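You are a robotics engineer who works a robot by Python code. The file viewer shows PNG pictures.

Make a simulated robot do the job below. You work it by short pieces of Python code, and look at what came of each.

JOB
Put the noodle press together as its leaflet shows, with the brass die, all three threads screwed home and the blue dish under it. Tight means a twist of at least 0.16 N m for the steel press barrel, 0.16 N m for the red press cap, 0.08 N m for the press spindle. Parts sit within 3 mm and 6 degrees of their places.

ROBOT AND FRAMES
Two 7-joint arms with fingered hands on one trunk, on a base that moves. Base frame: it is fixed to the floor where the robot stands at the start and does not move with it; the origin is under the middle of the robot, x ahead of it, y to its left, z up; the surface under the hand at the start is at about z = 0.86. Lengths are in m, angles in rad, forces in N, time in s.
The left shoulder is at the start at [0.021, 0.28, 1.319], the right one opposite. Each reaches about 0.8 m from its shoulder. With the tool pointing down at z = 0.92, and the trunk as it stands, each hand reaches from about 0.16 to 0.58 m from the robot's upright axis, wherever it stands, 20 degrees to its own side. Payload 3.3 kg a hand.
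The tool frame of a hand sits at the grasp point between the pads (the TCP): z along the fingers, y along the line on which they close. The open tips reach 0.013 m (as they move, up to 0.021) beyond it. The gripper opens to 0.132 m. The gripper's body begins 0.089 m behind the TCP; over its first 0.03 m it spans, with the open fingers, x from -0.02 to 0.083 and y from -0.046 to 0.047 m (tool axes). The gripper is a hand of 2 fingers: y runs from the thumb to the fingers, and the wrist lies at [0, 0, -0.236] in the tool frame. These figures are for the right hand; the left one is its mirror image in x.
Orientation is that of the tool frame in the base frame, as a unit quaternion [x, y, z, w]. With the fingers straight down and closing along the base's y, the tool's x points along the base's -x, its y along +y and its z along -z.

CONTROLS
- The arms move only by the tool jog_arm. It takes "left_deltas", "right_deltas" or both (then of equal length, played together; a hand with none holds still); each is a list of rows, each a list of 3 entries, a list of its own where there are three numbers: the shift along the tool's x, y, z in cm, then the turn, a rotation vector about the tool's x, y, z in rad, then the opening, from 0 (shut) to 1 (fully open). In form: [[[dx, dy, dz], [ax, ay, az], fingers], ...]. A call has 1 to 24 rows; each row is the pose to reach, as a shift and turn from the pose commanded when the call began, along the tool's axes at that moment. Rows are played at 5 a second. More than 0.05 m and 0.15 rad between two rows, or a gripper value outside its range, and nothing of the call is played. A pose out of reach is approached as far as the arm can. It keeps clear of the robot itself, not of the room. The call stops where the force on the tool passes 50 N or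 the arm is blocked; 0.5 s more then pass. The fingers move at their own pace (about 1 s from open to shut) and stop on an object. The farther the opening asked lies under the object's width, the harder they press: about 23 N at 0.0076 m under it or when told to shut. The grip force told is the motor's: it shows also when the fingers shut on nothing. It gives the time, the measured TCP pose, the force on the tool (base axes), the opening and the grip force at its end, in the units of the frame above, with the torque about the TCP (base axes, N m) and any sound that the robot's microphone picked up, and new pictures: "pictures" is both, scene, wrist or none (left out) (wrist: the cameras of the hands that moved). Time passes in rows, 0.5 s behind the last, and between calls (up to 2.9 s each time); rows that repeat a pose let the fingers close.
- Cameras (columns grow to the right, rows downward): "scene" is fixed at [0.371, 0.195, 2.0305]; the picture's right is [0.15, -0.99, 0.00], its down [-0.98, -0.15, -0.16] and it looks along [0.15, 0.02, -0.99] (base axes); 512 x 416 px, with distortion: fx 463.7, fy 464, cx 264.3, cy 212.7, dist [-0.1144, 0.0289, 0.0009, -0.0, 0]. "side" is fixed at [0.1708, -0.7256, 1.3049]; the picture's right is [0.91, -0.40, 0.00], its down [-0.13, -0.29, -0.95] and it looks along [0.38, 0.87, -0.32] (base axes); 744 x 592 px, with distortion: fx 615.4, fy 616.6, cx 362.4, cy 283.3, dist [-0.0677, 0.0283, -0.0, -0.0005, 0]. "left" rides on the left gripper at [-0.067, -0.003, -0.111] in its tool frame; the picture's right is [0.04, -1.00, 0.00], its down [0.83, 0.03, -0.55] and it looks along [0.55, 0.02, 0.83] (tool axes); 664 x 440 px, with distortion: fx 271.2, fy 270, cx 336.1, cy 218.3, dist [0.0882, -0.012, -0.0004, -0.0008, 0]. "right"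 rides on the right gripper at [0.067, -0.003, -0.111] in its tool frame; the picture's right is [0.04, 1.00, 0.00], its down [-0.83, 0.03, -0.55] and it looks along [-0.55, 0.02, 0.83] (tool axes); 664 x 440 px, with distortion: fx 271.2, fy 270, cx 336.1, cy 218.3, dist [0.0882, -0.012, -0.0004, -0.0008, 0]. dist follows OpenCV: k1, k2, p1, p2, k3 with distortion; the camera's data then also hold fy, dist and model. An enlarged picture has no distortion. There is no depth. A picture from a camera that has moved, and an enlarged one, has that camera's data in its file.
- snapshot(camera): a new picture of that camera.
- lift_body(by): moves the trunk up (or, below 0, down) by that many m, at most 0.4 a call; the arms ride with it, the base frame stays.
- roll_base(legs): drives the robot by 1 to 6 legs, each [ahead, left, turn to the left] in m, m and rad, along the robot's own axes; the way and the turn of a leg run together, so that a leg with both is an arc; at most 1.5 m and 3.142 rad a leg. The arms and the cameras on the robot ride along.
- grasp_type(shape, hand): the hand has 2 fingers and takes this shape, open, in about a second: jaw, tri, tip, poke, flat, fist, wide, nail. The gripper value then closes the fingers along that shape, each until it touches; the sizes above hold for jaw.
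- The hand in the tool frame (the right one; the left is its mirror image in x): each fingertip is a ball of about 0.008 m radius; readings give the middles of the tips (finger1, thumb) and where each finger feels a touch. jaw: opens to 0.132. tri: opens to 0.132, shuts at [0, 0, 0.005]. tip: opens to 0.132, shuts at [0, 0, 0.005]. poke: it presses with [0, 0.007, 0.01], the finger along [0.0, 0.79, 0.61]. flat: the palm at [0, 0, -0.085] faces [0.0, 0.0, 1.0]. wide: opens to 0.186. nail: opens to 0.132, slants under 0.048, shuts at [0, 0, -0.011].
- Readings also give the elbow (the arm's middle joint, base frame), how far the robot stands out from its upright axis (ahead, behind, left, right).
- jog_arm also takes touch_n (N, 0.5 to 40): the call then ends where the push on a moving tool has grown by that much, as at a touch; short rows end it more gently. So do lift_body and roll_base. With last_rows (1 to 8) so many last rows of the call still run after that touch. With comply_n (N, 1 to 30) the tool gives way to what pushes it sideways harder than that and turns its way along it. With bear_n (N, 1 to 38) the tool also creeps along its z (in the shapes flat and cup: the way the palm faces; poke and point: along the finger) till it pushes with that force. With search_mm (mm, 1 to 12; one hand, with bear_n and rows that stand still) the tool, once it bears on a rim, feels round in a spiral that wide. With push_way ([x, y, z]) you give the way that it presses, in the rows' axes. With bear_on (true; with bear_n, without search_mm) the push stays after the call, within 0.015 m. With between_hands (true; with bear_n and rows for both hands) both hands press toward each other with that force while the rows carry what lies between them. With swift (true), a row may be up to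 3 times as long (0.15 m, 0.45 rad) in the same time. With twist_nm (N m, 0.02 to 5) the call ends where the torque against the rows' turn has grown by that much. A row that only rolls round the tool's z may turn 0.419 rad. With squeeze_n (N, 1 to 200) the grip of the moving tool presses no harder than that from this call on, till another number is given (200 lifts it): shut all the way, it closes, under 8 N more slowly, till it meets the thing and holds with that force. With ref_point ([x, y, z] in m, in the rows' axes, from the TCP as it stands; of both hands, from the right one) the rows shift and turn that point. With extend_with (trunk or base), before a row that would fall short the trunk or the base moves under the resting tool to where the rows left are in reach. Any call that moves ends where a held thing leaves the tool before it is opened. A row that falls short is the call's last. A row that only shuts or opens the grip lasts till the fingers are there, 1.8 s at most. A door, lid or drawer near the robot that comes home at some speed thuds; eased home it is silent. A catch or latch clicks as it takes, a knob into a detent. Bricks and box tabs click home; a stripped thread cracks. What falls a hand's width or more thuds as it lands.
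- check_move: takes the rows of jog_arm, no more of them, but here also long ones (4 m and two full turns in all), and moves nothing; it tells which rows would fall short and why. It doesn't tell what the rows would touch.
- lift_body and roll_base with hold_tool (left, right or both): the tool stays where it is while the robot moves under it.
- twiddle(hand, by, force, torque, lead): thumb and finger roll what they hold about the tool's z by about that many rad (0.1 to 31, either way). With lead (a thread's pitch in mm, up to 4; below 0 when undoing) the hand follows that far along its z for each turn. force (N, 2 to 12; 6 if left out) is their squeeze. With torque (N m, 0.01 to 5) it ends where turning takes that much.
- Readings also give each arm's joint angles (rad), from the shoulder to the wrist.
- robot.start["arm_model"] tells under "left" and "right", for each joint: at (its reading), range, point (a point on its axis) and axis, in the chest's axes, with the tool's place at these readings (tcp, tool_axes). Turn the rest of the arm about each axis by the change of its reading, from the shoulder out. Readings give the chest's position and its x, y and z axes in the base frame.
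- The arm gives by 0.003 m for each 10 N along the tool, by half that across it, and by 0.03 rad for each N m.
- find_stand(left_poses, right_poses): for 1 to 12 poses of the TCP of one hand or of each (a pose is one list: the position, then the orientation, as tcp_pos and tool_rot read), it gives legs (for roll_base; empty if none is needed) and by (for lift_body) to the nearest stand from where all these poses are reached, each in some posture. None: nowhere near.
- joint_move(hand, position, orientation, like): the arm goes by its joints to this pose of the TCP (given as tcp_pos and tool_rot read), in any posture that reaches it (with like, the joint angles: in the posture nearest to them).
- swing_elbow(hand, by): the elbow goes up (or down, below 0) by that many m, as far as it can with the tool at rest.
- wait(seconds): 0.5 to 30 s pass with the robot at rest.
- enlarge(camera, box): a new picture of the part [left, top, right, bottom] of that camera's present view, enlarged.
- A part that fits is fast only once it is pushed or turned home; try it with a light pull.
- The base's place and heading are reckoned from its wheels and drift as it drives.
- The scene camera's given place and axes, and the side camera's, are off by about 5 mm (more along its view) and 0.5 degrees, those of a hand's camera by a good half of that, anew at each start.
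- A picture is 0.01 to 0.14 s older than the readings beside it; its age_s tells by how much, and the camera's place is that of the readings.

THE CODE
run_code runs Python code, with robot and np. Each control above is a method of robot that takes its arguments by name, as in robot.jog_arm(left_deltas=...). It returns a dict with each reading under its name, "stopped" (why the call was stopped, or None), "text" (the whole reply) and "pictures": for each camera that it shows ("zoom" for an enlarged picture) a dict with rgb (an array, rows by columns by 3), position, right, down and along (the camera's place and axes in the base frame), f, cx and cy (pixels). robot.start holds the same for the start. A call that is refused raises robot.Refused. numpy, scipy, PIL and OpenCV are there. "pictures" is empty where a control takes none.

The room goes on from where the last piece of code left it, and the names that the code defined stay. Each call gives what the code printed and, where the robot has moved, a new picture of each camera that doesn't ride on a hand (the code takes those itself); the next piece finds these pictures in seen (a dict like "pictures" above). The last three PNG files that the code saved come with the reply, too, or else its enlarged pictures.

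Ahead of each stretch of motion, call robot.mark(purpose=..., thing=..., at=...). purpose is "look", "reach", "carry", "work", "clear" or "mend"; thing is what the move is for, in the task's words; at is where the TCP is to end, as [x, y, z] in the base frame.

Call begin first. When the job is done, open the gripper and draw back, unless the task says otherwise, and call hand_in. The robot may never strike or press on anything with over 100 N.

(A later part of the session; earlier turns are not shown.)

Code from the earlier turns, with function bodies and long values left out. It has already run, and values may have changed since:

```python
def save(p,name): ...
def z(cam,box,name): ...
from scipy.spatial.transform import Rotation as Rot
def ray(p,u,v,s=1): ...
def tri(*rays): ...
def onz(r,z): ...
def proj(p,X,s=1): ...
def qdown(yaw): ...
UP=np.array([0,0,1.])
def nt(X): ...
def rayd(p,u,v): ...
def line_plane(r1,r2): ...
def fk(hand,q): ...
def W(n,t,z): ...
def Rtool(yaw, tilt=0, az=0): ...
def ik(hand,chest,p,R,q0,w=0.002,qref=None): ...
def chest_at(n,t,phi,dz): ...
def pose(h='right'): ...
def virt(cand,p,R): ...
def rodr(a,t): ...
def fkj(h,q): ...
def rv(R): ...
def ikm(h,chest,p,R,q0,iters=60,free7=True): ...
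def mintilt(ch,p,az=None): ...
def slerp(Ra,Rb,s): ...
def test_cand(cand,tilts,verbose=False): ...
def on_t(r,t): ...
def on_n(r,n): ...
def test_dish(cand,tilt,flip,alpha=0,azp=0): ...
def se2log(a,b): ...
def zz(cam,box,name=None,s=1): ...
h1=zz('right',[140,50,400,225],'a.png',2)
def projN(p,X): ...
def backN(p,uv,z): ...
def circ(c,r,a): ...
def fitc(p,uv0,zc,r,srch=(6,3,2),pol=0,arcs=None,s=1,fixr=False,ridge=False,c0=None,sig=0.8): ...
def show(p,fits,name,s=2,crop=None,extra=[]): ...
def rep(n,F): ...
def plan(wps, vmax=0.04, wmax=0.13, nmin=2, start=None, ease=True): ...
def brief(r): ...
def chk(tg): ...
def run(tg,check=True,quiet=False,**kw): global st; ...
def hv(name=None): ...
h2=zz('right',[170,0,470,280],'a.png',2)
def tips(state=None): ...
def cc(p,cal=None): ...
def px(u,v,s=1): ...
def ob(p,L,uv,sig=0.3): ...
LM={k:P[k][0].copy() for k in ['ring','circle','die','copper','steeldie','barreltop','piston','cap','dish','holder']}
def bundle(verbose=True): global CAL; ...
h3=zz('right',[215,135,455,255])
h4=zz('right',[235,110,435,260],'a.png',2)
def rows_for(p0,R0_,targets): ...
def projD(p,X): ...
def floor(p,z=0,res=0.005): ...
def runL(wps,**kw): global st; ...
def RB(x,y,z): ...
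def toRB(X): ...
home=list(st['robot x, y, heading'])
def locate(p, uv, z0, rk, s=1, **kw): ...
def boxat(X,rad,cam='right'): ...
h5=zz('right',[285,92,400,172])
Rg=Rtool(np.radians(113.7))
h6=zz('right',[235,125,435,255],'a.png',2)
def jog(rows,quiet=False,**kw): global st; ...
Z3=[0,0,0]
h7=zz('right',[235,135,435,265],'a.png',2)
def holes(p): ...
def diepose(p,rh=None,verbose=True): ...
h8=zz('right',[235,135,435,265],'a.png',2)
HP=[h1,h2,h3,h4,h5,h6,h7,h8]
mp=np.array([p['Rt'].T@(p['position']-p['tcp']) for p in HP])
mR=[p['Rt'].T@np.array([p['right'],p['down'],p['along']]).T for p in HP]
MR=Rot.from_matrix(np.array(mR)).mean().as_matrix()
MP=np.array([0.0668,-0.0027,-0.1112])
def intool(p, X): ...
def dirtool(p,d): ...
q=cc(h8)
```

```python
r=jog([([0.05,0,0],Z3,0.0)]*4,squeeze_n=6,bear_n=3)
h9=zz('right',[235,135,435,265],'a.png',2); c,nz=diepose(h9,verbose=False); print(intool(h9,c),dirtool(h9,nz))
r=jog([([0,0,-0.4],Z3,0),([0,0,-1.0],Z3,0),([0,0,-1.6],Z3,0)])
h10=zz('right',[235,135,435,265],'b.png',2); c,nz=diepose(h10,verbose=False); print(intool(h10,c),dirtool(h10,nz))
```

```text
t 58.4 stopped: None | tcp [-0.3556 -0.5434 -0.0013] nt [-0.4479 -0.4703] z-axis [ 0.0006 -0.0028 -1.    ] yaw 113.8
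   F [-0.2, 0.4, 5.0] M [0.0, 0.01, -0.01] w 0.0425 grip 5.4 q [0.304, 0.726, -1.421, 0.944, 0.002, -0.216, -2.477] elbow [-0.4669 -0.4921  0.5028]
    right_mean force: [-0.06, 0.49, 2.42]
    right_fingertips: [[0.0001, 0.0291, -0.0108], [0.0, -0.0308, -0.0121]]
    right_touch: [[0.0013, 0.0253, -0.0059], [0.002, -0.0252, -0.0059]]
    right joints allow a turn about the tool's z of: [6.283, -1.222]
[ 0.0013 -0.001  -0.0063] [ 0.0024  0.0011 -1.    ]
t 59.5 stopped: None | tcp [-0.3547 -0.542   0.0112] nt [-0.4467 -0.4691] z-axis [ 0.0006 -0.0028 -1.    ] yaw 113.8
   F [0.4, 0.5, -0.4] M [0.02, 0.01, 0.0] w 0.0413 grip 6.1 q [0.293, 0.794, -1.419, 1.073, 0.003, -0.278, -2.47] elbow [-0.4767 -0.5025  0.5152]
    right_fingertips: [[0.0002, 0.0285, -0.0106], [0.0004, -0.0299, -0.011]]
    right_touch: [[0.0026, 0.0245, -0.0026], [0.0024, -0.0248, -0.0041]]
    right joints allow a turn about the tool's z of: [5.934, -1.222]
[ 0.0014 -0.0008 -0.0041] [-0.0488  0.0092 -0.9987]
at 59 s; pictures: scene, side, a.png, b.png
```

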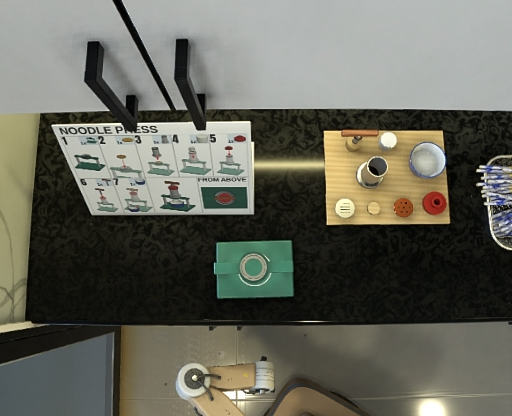

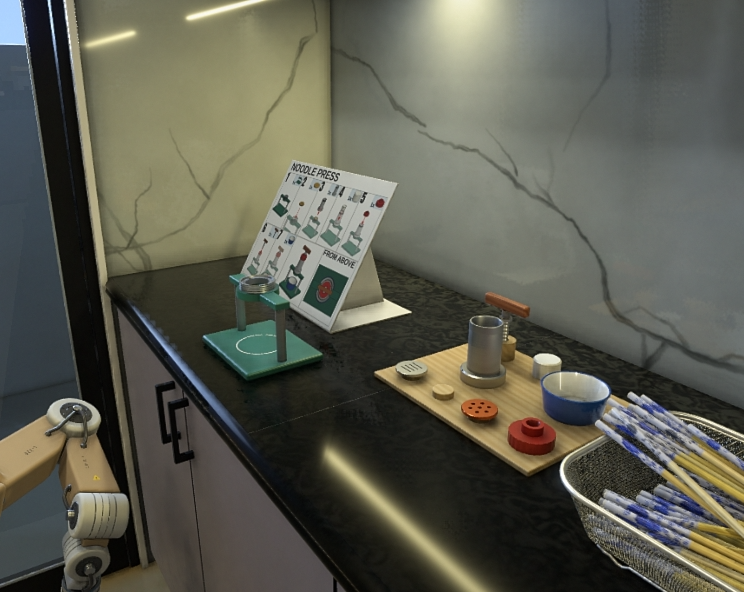

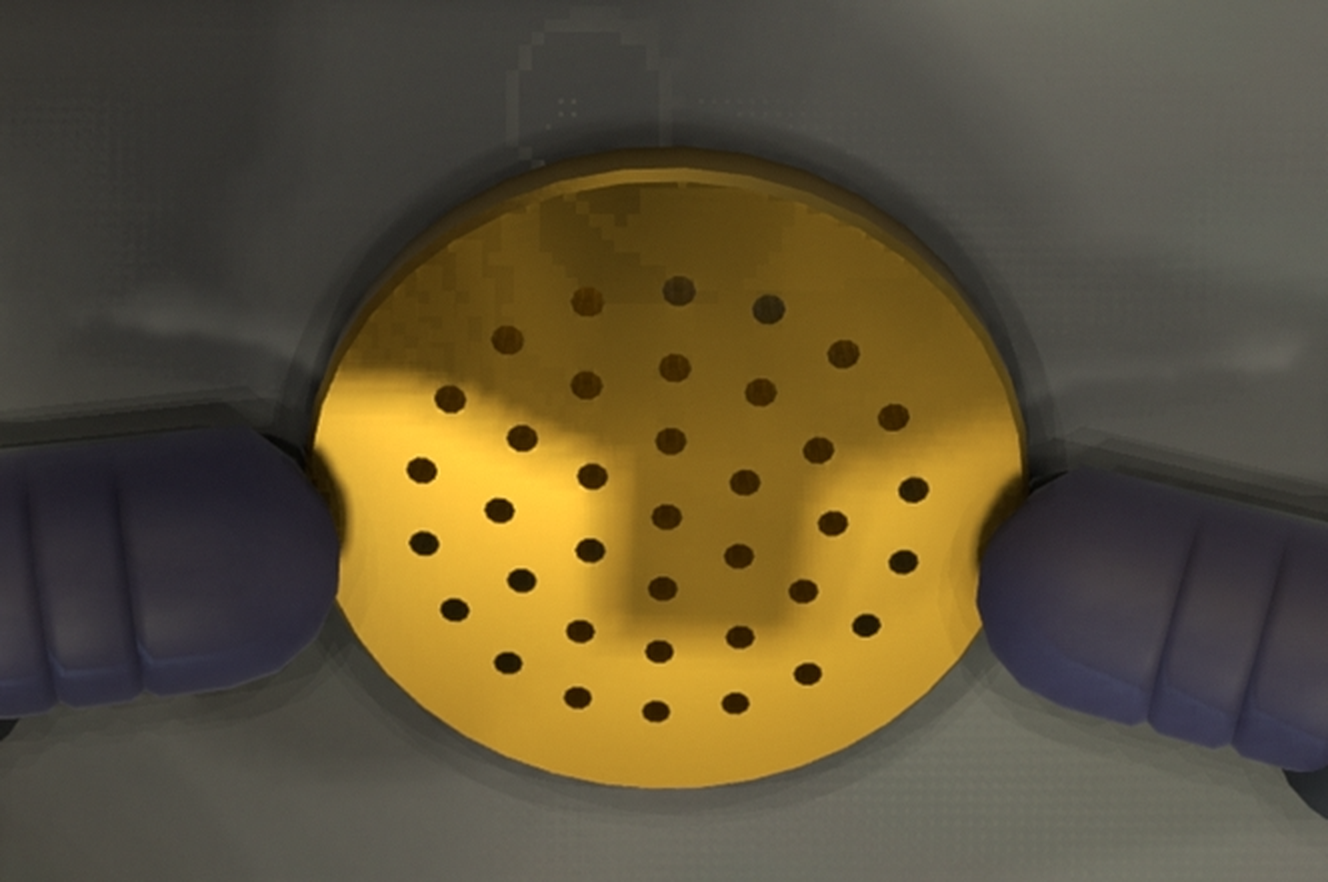

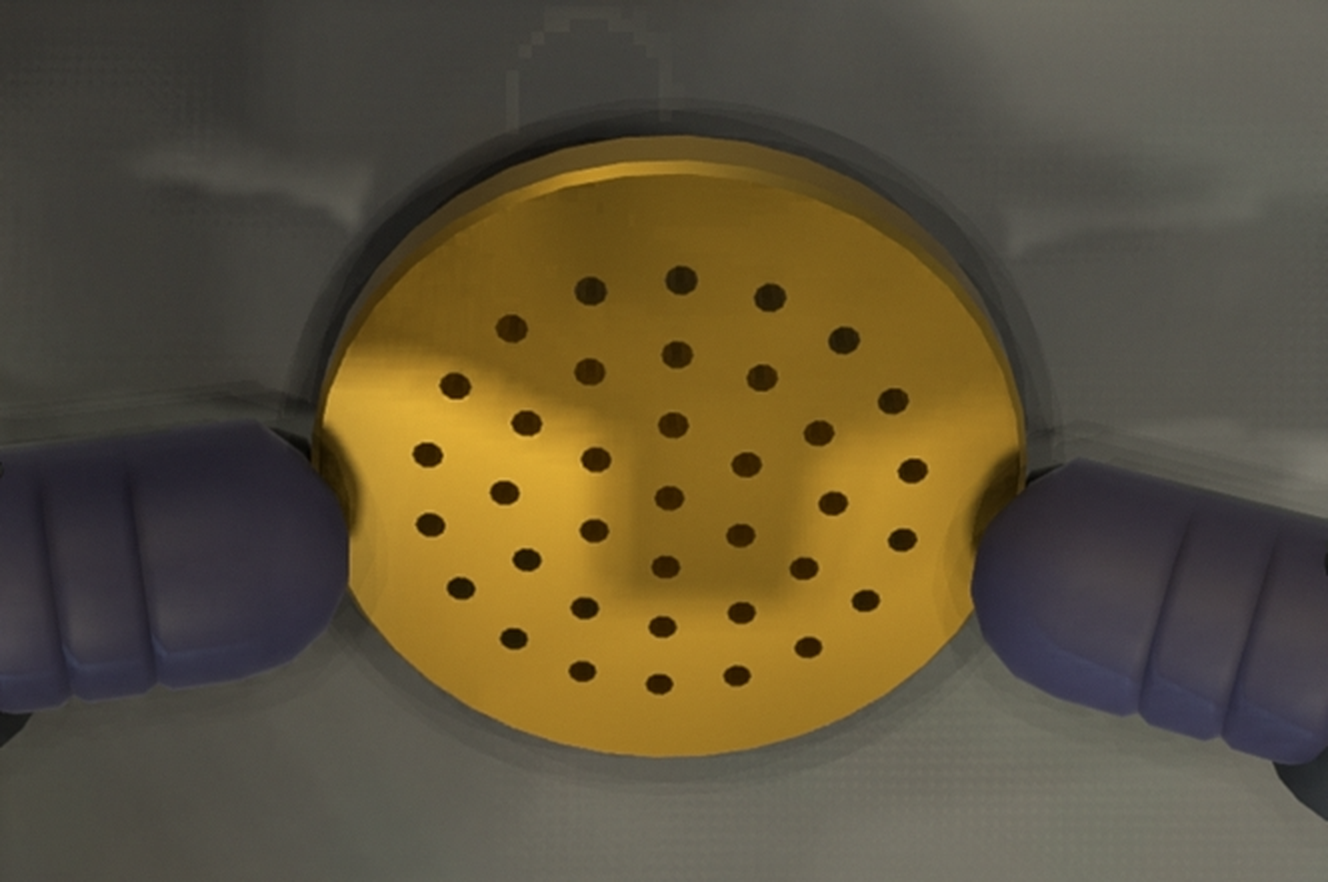

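```python
def held(name=None):
    p=zz('right',[235,135,435,265],name,2)
    try:
        c,nz=diepose(p,verbose=False); a=intool(p,c); b=dirtool(p,nz); print('die in tool',a,'normal',b); return a,b
    except Exception as e: print('no die',e)
held()
r=robot.wait(seconds=4); st=r; brief(r); held('a.png')
```

```text
die in tool [ 0.0014 -0.0008 -0.0041] normal [-0.0485  0.0093 -0.9988]
t 63.5 stopped: None | tcp [-0.3547 -0.5421  0.0112] nt [-0.4467 -0.4692] z-axis [ 0.0006 -0.0028 -1.    ] yaw 113.8
   F [-0.3, 0.9, -0.4] M [0.0, -0.03, 0.0] w 0.0413 grip 6.1 q [0.295, 0.794, -1.419, 1.073, 0.003, -0.276, -2.47] elbow [-0.4767 -0.5025  0.5152]
    right_mean force: [-0.02, -0.07, -0.88]
    right_fingertips: [[0.0002, 0.0285, -0.0106], [0.0004, -0.0299, -0.011]]
    right_touch: [[0.0022, 0.0247, -0.0031], [0.002, -0.0255, -0.0028]]
die in tool [ 0.0014 -0.0008 -0.0041] normal [-0.0486  0.0092 -0.9988]
at 63 s; pictures: scene, side, a.png
```

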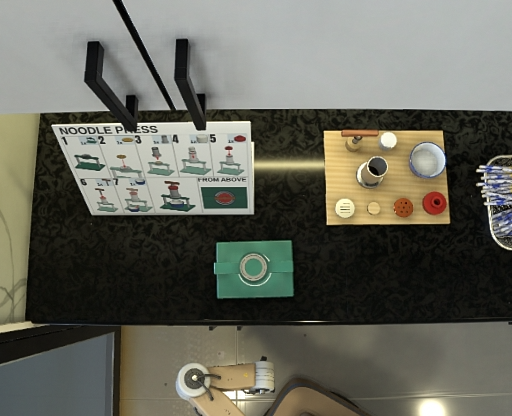

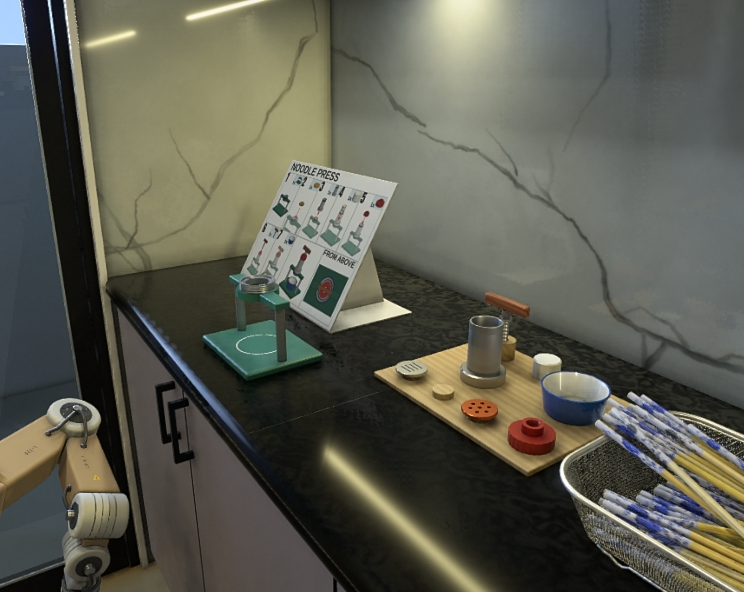

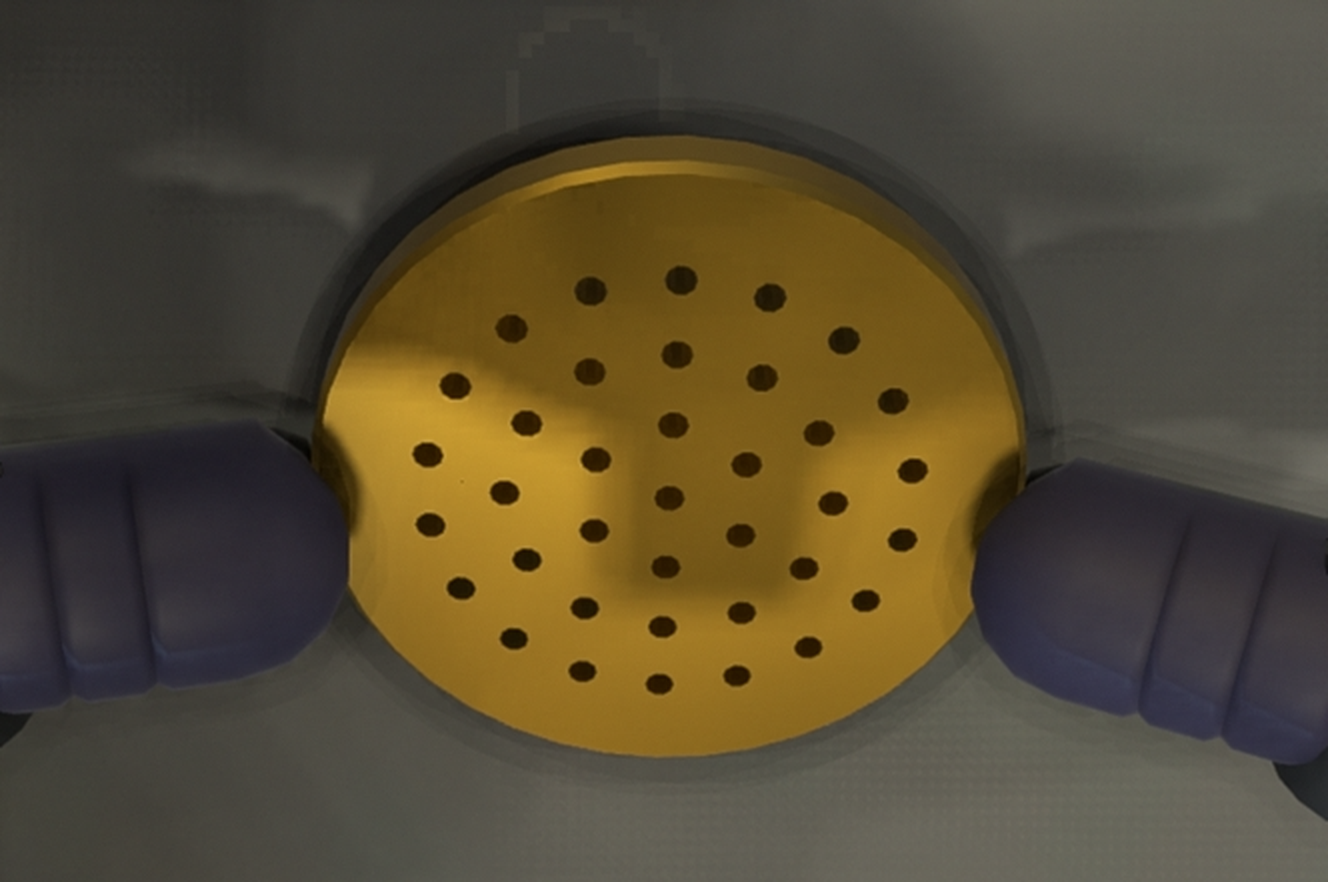

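```python
pp,RR=pose()
robot.mark(purpose='mend',thing='brass die',at=[0.4088,0.2285,1.0])
r=run(plan([(pp+[0,0,0.09],Rg,0.0)],vmax=0.012)); a=held()
if not r['stopped'] and a is not None and abs(a[0][2]+0.0041)<0.001:
    r=robot.lift_body(by=0.3); st=r; brief(r); a=held('a.png')
```

```text
t 65.8 stopped: None | tcp [-0.3574 -0.5439  0.1021] nt [-0.4497 -0.4704] z-axis [-0.0017  0.0011 -1.    ] yaw 113.3
   F [-0.1, 0.4, -0.8] M [0.01, -0.02, -0.01] w 0.041 grip 6.2 q [0.244, 1.122, -1.408, 1.63, 0.01, -0.501, -2.429] elbow [-0.5074 -0.5559  0.5893]
    right_fingertips: [[0.0002, 0.0285, -0.0106], [0.0004, -0.0299, -0.011]]
    right_touch: [[0.001, 0.0253, -0.0035], [0.002, -0.0242, -0.003]]
    right joints allow a turn about the tool's z of: [6.283, -0.698]
die in tool [ 0.0014 -0.0008 -0.004 ] normal [-0.0536  0.0081 -0.9985]
t 70.1 stopped: None | tcp [-0.3557 -0.5434  0.4027] nt [-0.448  -0.4703] z-axis [ 0.0044  0.0067 -1.    ] yaw 113.4
   F [-1.1, -0.1, -0.8] M [0.01, -0.05, 0.03] w 0.041 grip 6.0 q [0.099, 1.093, -1.381, 1.585, -0.197, -0.483, -2.349] elbow [-0.5351 -0.532   0.8841]
    right_fingertips: [[0.0002, 0.0285, -0.0106], [0.0004, -0.0299, -0.011]]
    right_touch: [[0.0015, 0.0252, -0.0032], [0.0021, -0.0247, -0.0029]]
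die in tool [ 0.0014 -0.0008 -0.004 ] normal [-0.0566  0.0097 -0.9983]
at 70 s; pictures: scene, side, a.png
```

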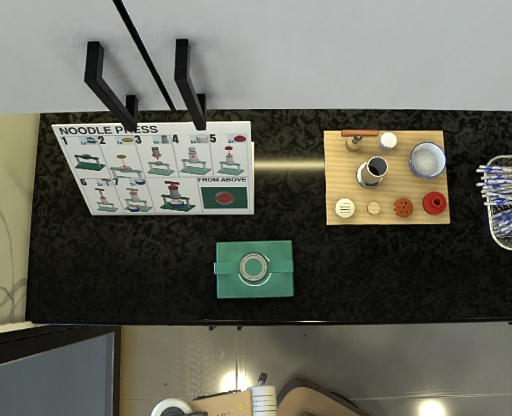

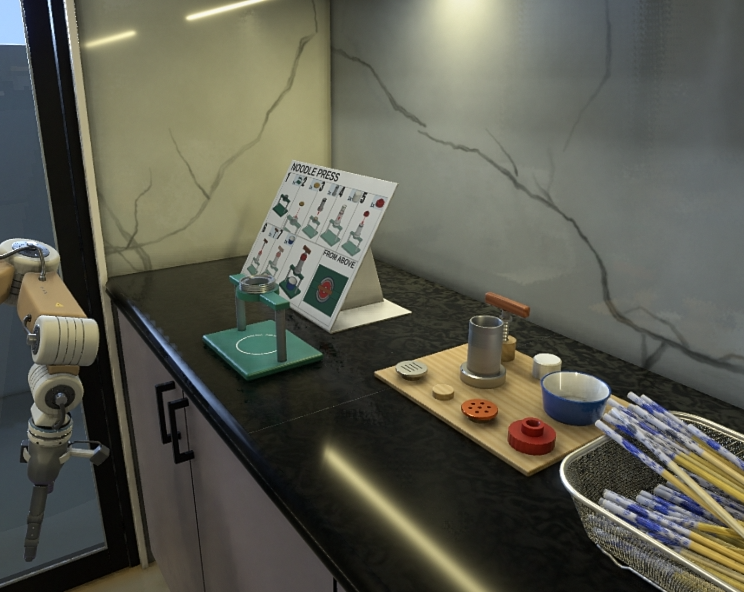

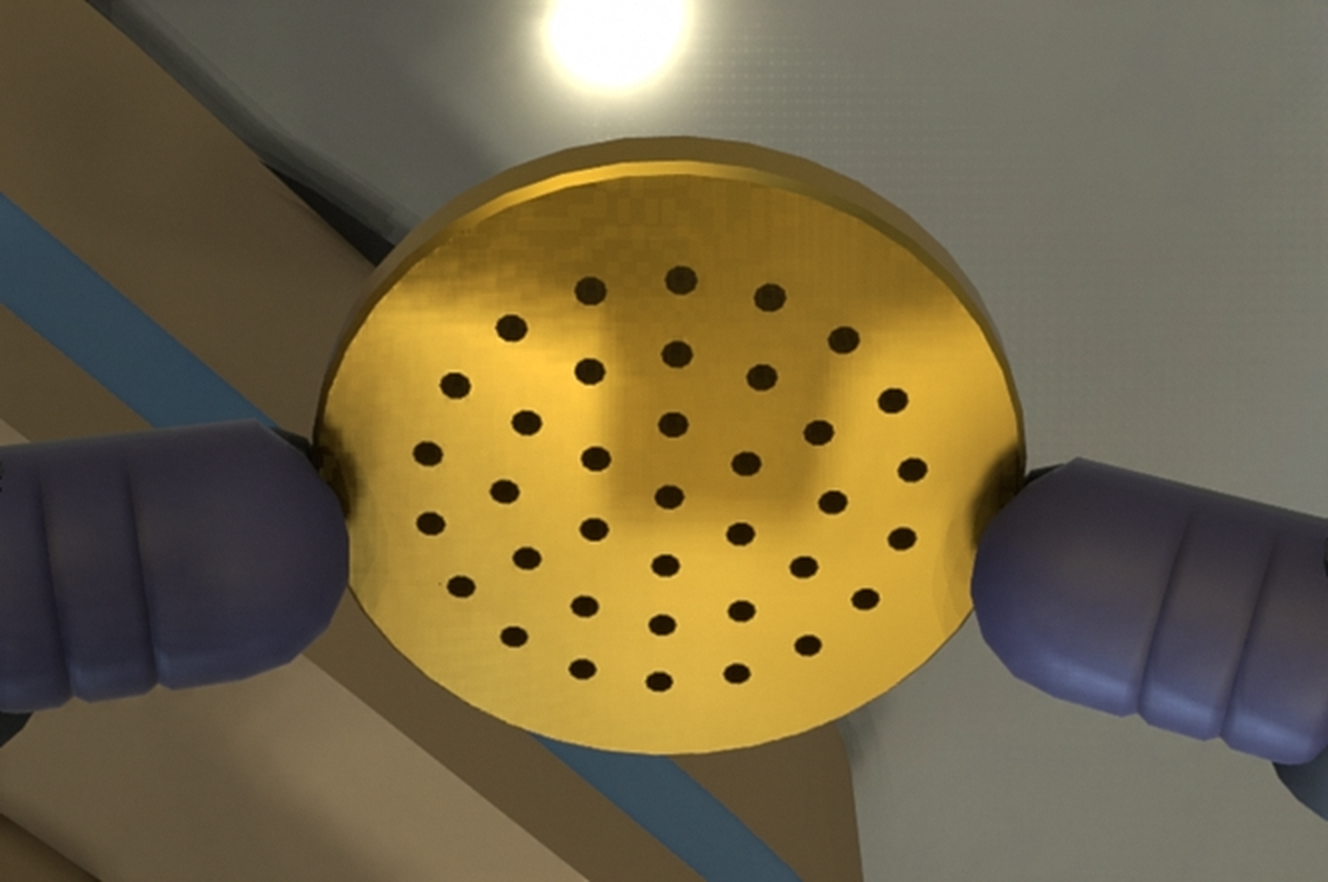

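```python
r=robot.lift_body(by=0.305); st=r; brief(r); print(r['chest position'],toRB(np.array(r['left_tcp_pos'])),r['left_tcp_pos'],r['left_joint angles']); a=held()
h=st['robot x, y, heading'][2]
wp=[(RB(0.2,-0.42,0.79),Rg,0.0),(RB(0.34,-0.33,0.95),Rg,0.0),(RB(0.38,-0.22,1.06),Rg,0.0)]
tg=plan(wp,vmax=0.024); print(len(tg),chk(tg))
if not r['stopped'] and a is not None and abs(a[0][2]+0.0041)<0.001 and not chk(tg):
    r=run(tg); a=held('a.png')
```

```text
t 74.4 stopped: None | tcp [-0.3551 -0.5438  0.7065] nt [-0.4474 -0.4708] z-axis [ 0.0044  0.0067 -1.    ] yaw 113.4
   F [-0.3, -0.1, 0.3] M [-0.04, 0.0, -0.01] w 0.041 grip 5.4 q [0.07, 1.073, -1.382, 1.55, -0.257, -0.469, -2.327] elbow [-0.5436 -0.525   1.1924]
    right_fingertips: [[0.0002, 0.0285, -0.0106], [0.0004, -0.0299, -0.011]]
    right_touch: [[0.0021, 0.0255, -0.003], [0.0025, -0.025, -0.0039]]
[-0.2785, -0.1178, 1.3509] [0.1838 0.3936 0.9666] [0.0335, 0.1821, 0.9666] [1.361, 1.227, -1.744, 2.206, -1.454, -0.059, -1.943]
die in tool [ 0.0015 -0.0008 -0.0039] normal [-0.0581  0.0091 -0.9983]
25 None
t 80.7 stopped: None | tcp [-0.0086 -0.4586  1.059 ] nt [-0.0912 -0.4495] z-axis [-0.0011 -0.0017 -1.    ] yaw 113.8
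   F [0.8, -0.4, -0.7] M [-0.04, 0.01, -0.03] w 0.0409 grip 6.3 q [1.808, 0.501, -1.859, 1.838, -1.351, 0.152, -1.038] elbow [-0.265  -0.5495  1.4049]
    right_fingertips: [[-0.0001, 0.0301, -0.0105], [0.0012, -0.0292, -0.0121]]
    right_touch: [[0.0018, 0.0259, -0.002], [0.0021, -0.0242, -0.0045]]
    right joints allow a turn about the tool's z of: [4.014, -2.094]
die in tool [ 0.0013 -0.0003 -0.0039] normal [-0.0546  0.0405 -0.9977]
at 81 s; pictures: scene, side, a.png
```

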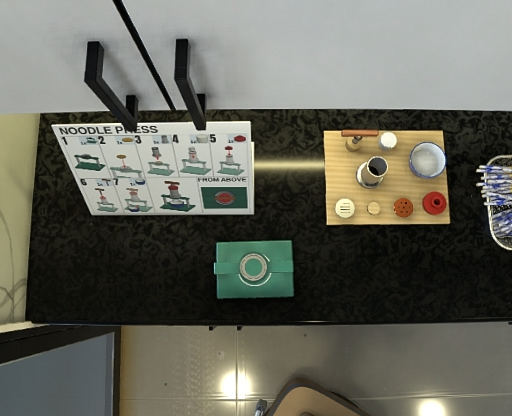

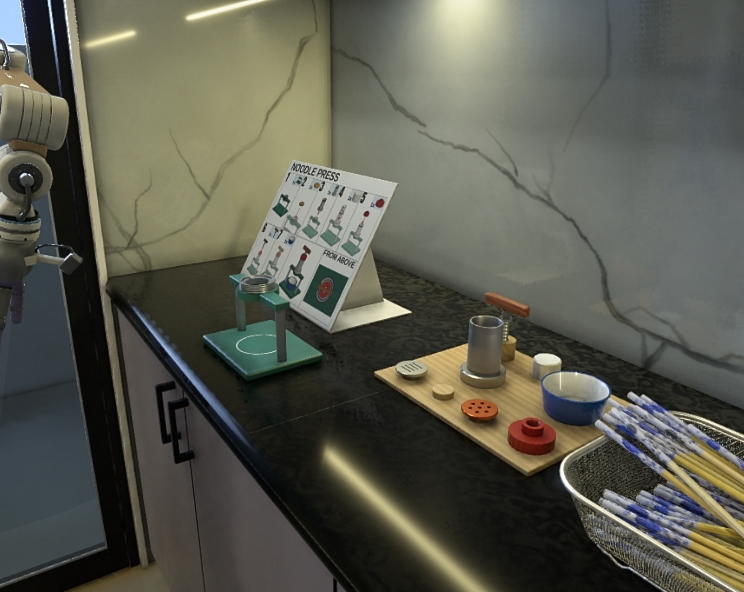

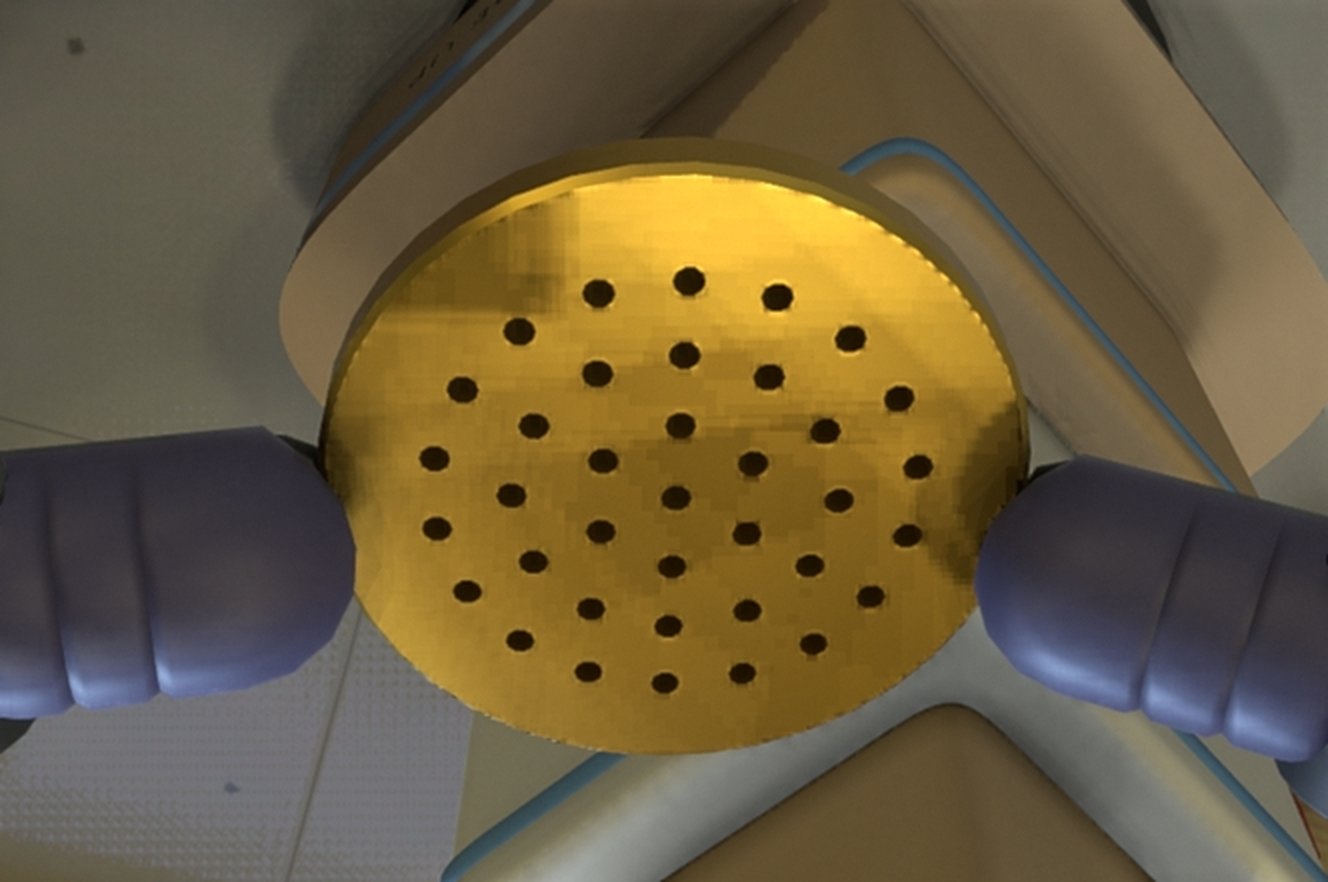

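```python
a=held()
if a is not None and abs(a[1][1])<0.06:
    cur=st['robot x, y, heading']; goal=[home[0],home[1],cur[2]+(home[2]-0.01-cur[2])*0.985]
    leg=se2log(cur,goal); print(leg)
    r=robot.roll_base(legs=[leg]); st=r; brief(r); print(r['robot x, y, heading'],home); a=held('a.png'); hv('b.png')
```

```text
die in tool [ 0.0013 -0.0003 -0.0039] normal [-0.0545  0.0406 -0.9977]
[0.26069296658273045, -0.01369805838534574, 1.3721049999999997]
t 84.4 stopped: None | tcp [0.3361 0.1583 1.0593] nt [0.3592 0.095 ] z-axis [ 0.0005 -0.004  -1.    ] yaw -165.6
   F [0.2, 0.4, -0.7] M [0.03, 0.02, 0.0] w 0.0407 grip 5.8 q [1.808, 0.501, -1.857, 1.841, -1.351, 0.152, -1.037] elbow [ 0.4307 -0.095   1.4019]
    right_fingertips: [[0.0003, 0.0289, -0.0096], [0.0, -0.0287, -0.0121]]
    right_touch: [[0.0031, 0.0249, -0.0024], [0.003, -0.0257, -0.0023]]
    cut short: leg 1
[-0.0469, -0.0534, 1.026] [-0.0489, -0.0551, 1.027]
die in tool [ 0.0016 -0.0009 -0.0036] normal [-0.0518  0.027  -0.9984]
at 84 s; pictures: scene, side, a.png, b.png
```

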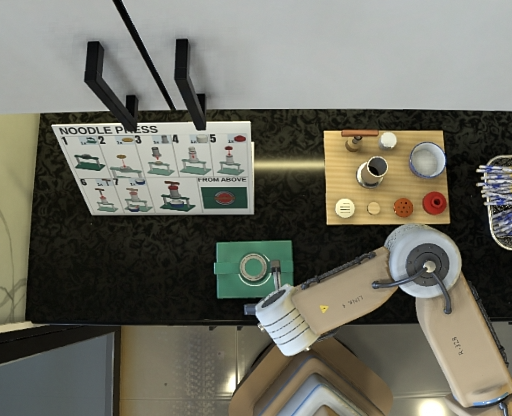

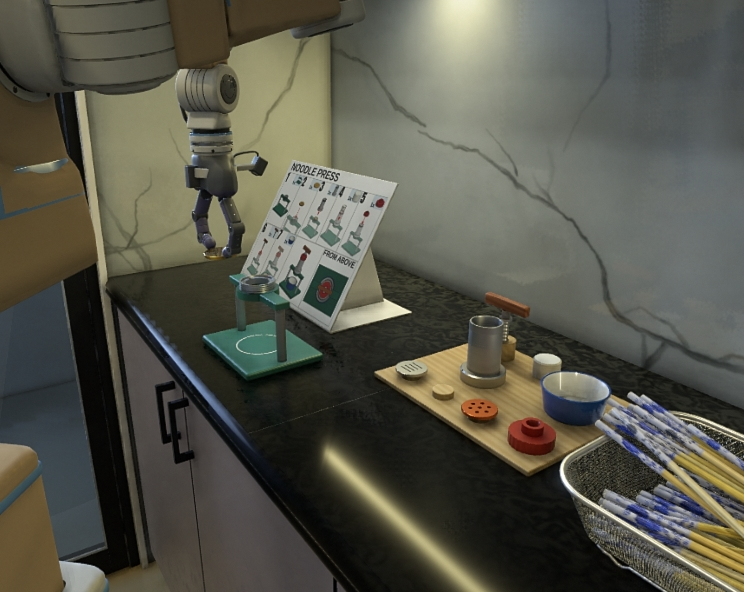

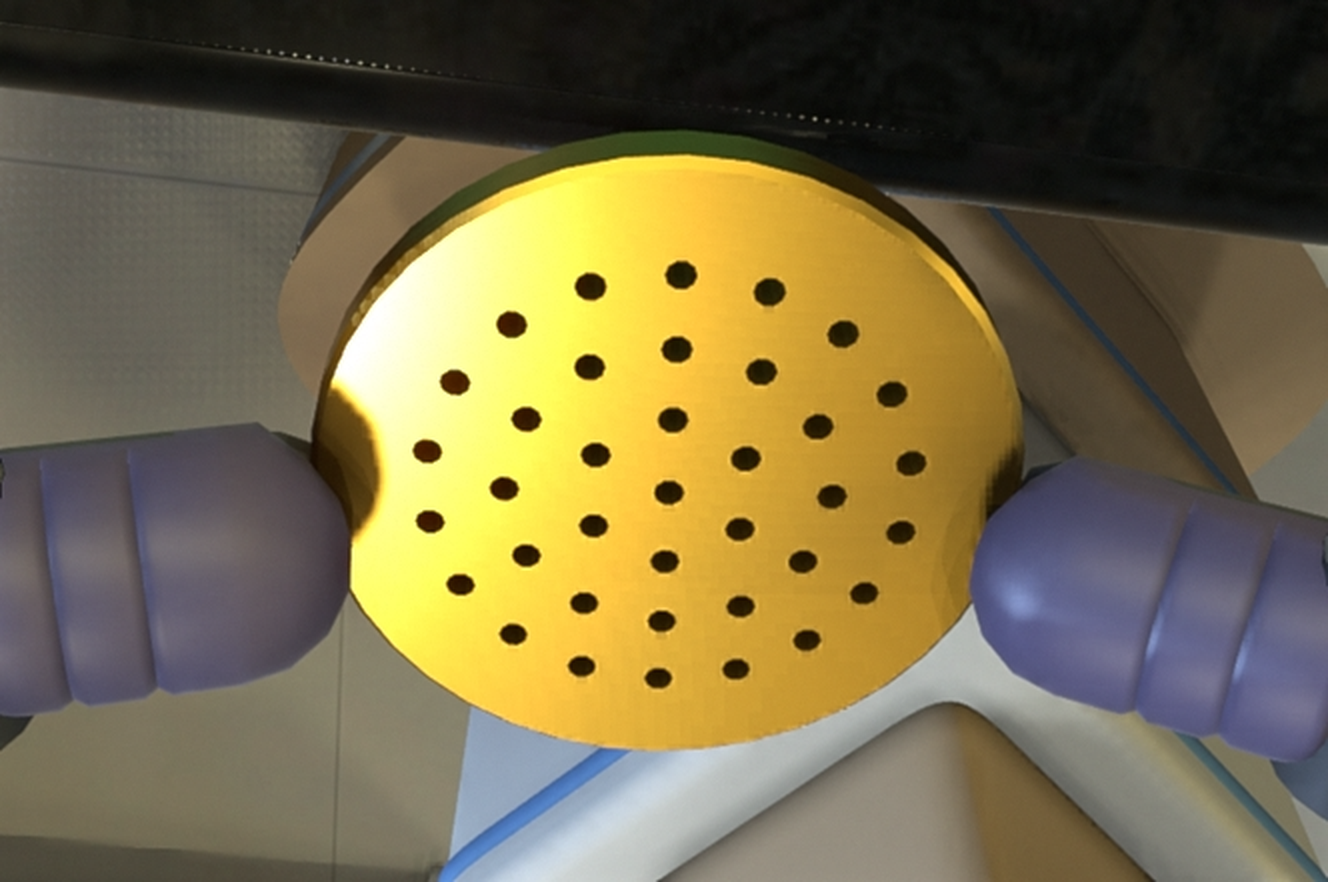

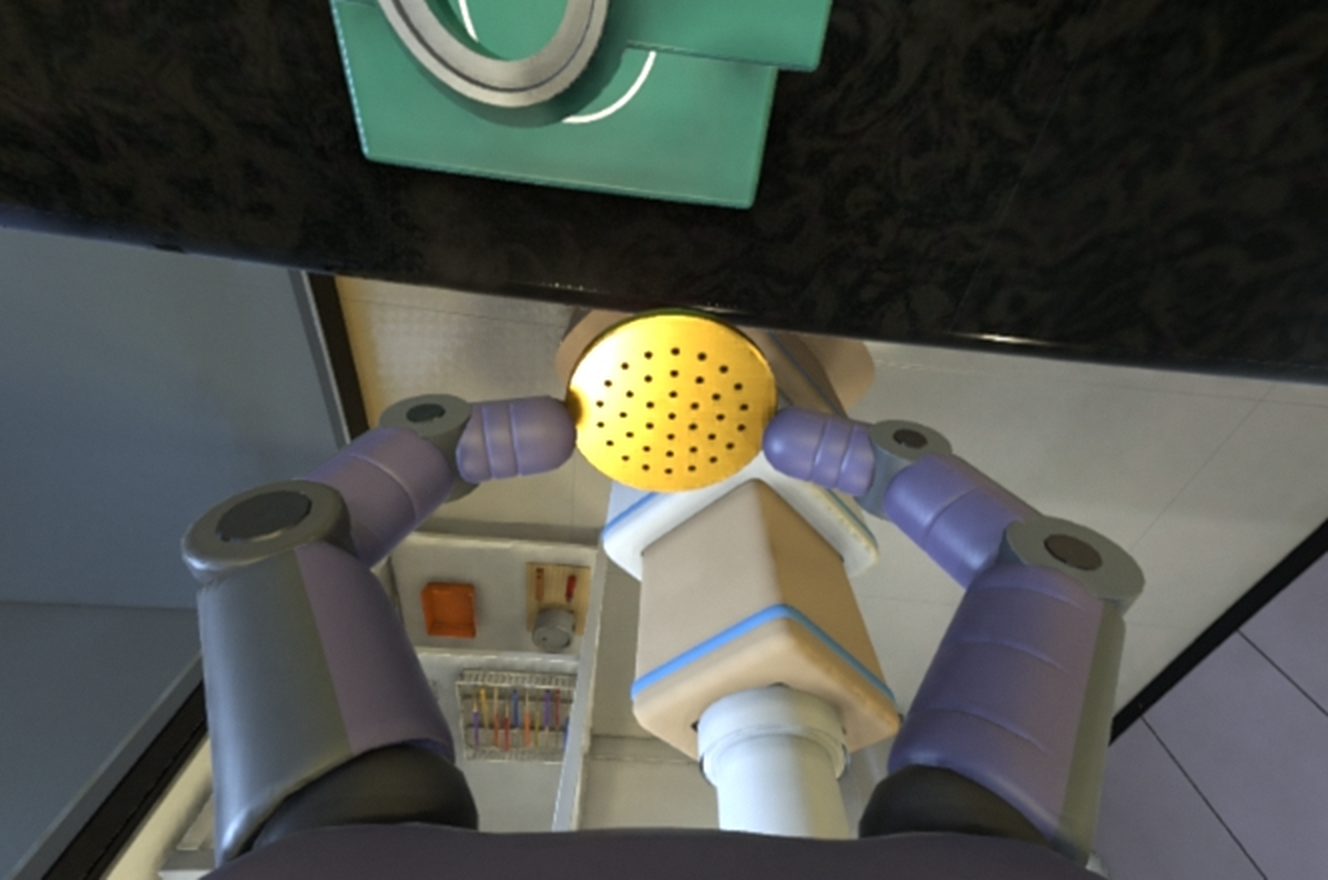

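```python
h11=zz('right',[175,0,345,80]); q=cc(h11)
c0=onz(rayd(robot.snapshot(camera='right')['pictures']['right'],247,53),0.990); c0=c0+0.030*Rtool(np.radians(194.4))[:,0]
Fr=fitc(q,None,0.990,0.0299,c0=c0,srch=(10,5,2),fixr=True,arcs=[(130,270)]); rep('ring',Fr); show(q,[Fr],'a.png')
def level_R(Rn,nz_tool):
    # smallest turn of tool orientation Rn that makes the held thing's axis vertical
    w=Rn@nz_tool; ax=np.cross(w,UP); return Rot.from_rotvec(ax/np.linalg.norm(ax)*np.arccos(np.clip(w[2],-1,1))).as_matrix()@Rn
Rl=level_R(Rtool(np.radians(194.4)),a[1]); ringc=Fr['c']; print(ringc-LM['ring'])
if np.linalg.norm(ringc-LM['ring'])<0.03:
    pt=ringc+[0,0,0.036]-Rl@a[0]
    robot.mark(purpose='carry',thing='brass die',at=list(ringc+[0,0,0.001]))
    r=run(plan([(pt+[-0.015,-0.015,0.015],Rl,0.0),(pt,Rl,0.0)],vmax=0.018))
    h12=zz('right',[235,115,435,265],'b.png',2); d5=zz('side',[220,240,300,310],'c.png',1.5)
```

```text
ring           [0.4068 0.2278 0.99  ] r 29.90 res 0.03
[-0.002  -0.0007  0.0001]
t 86.9 stopped: None | tcp [0.4047 0.228  1.0231] nt [0.4392 0.1512] z-axis [-0.0379 -0.035  -0.9987] yaw -165.7
   F [0.7, -0.3, -0.4] M [-0.01, 0.02, 0.02] w 0.0407 grip 5.8 q [1.763, 0.272, -2.145, 1.141, -1.178, 0.426, -1.478] elbow [ 0.3987 -0.0352  1.3922]
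    right_fingertips: [[-0.0002, 0.0288, -0.0107], [0.0006, -0.0302, -0.0116]]
    right_touch: [[0.0027, 0.0248, -0.0024], [0.0021, -0.0252, -0.0024]]
    right joints allow a turn about the tool's z of: [4.712, -1.745]
at 87 s; pictures: scene, side, a.png, b.png, c.png
```

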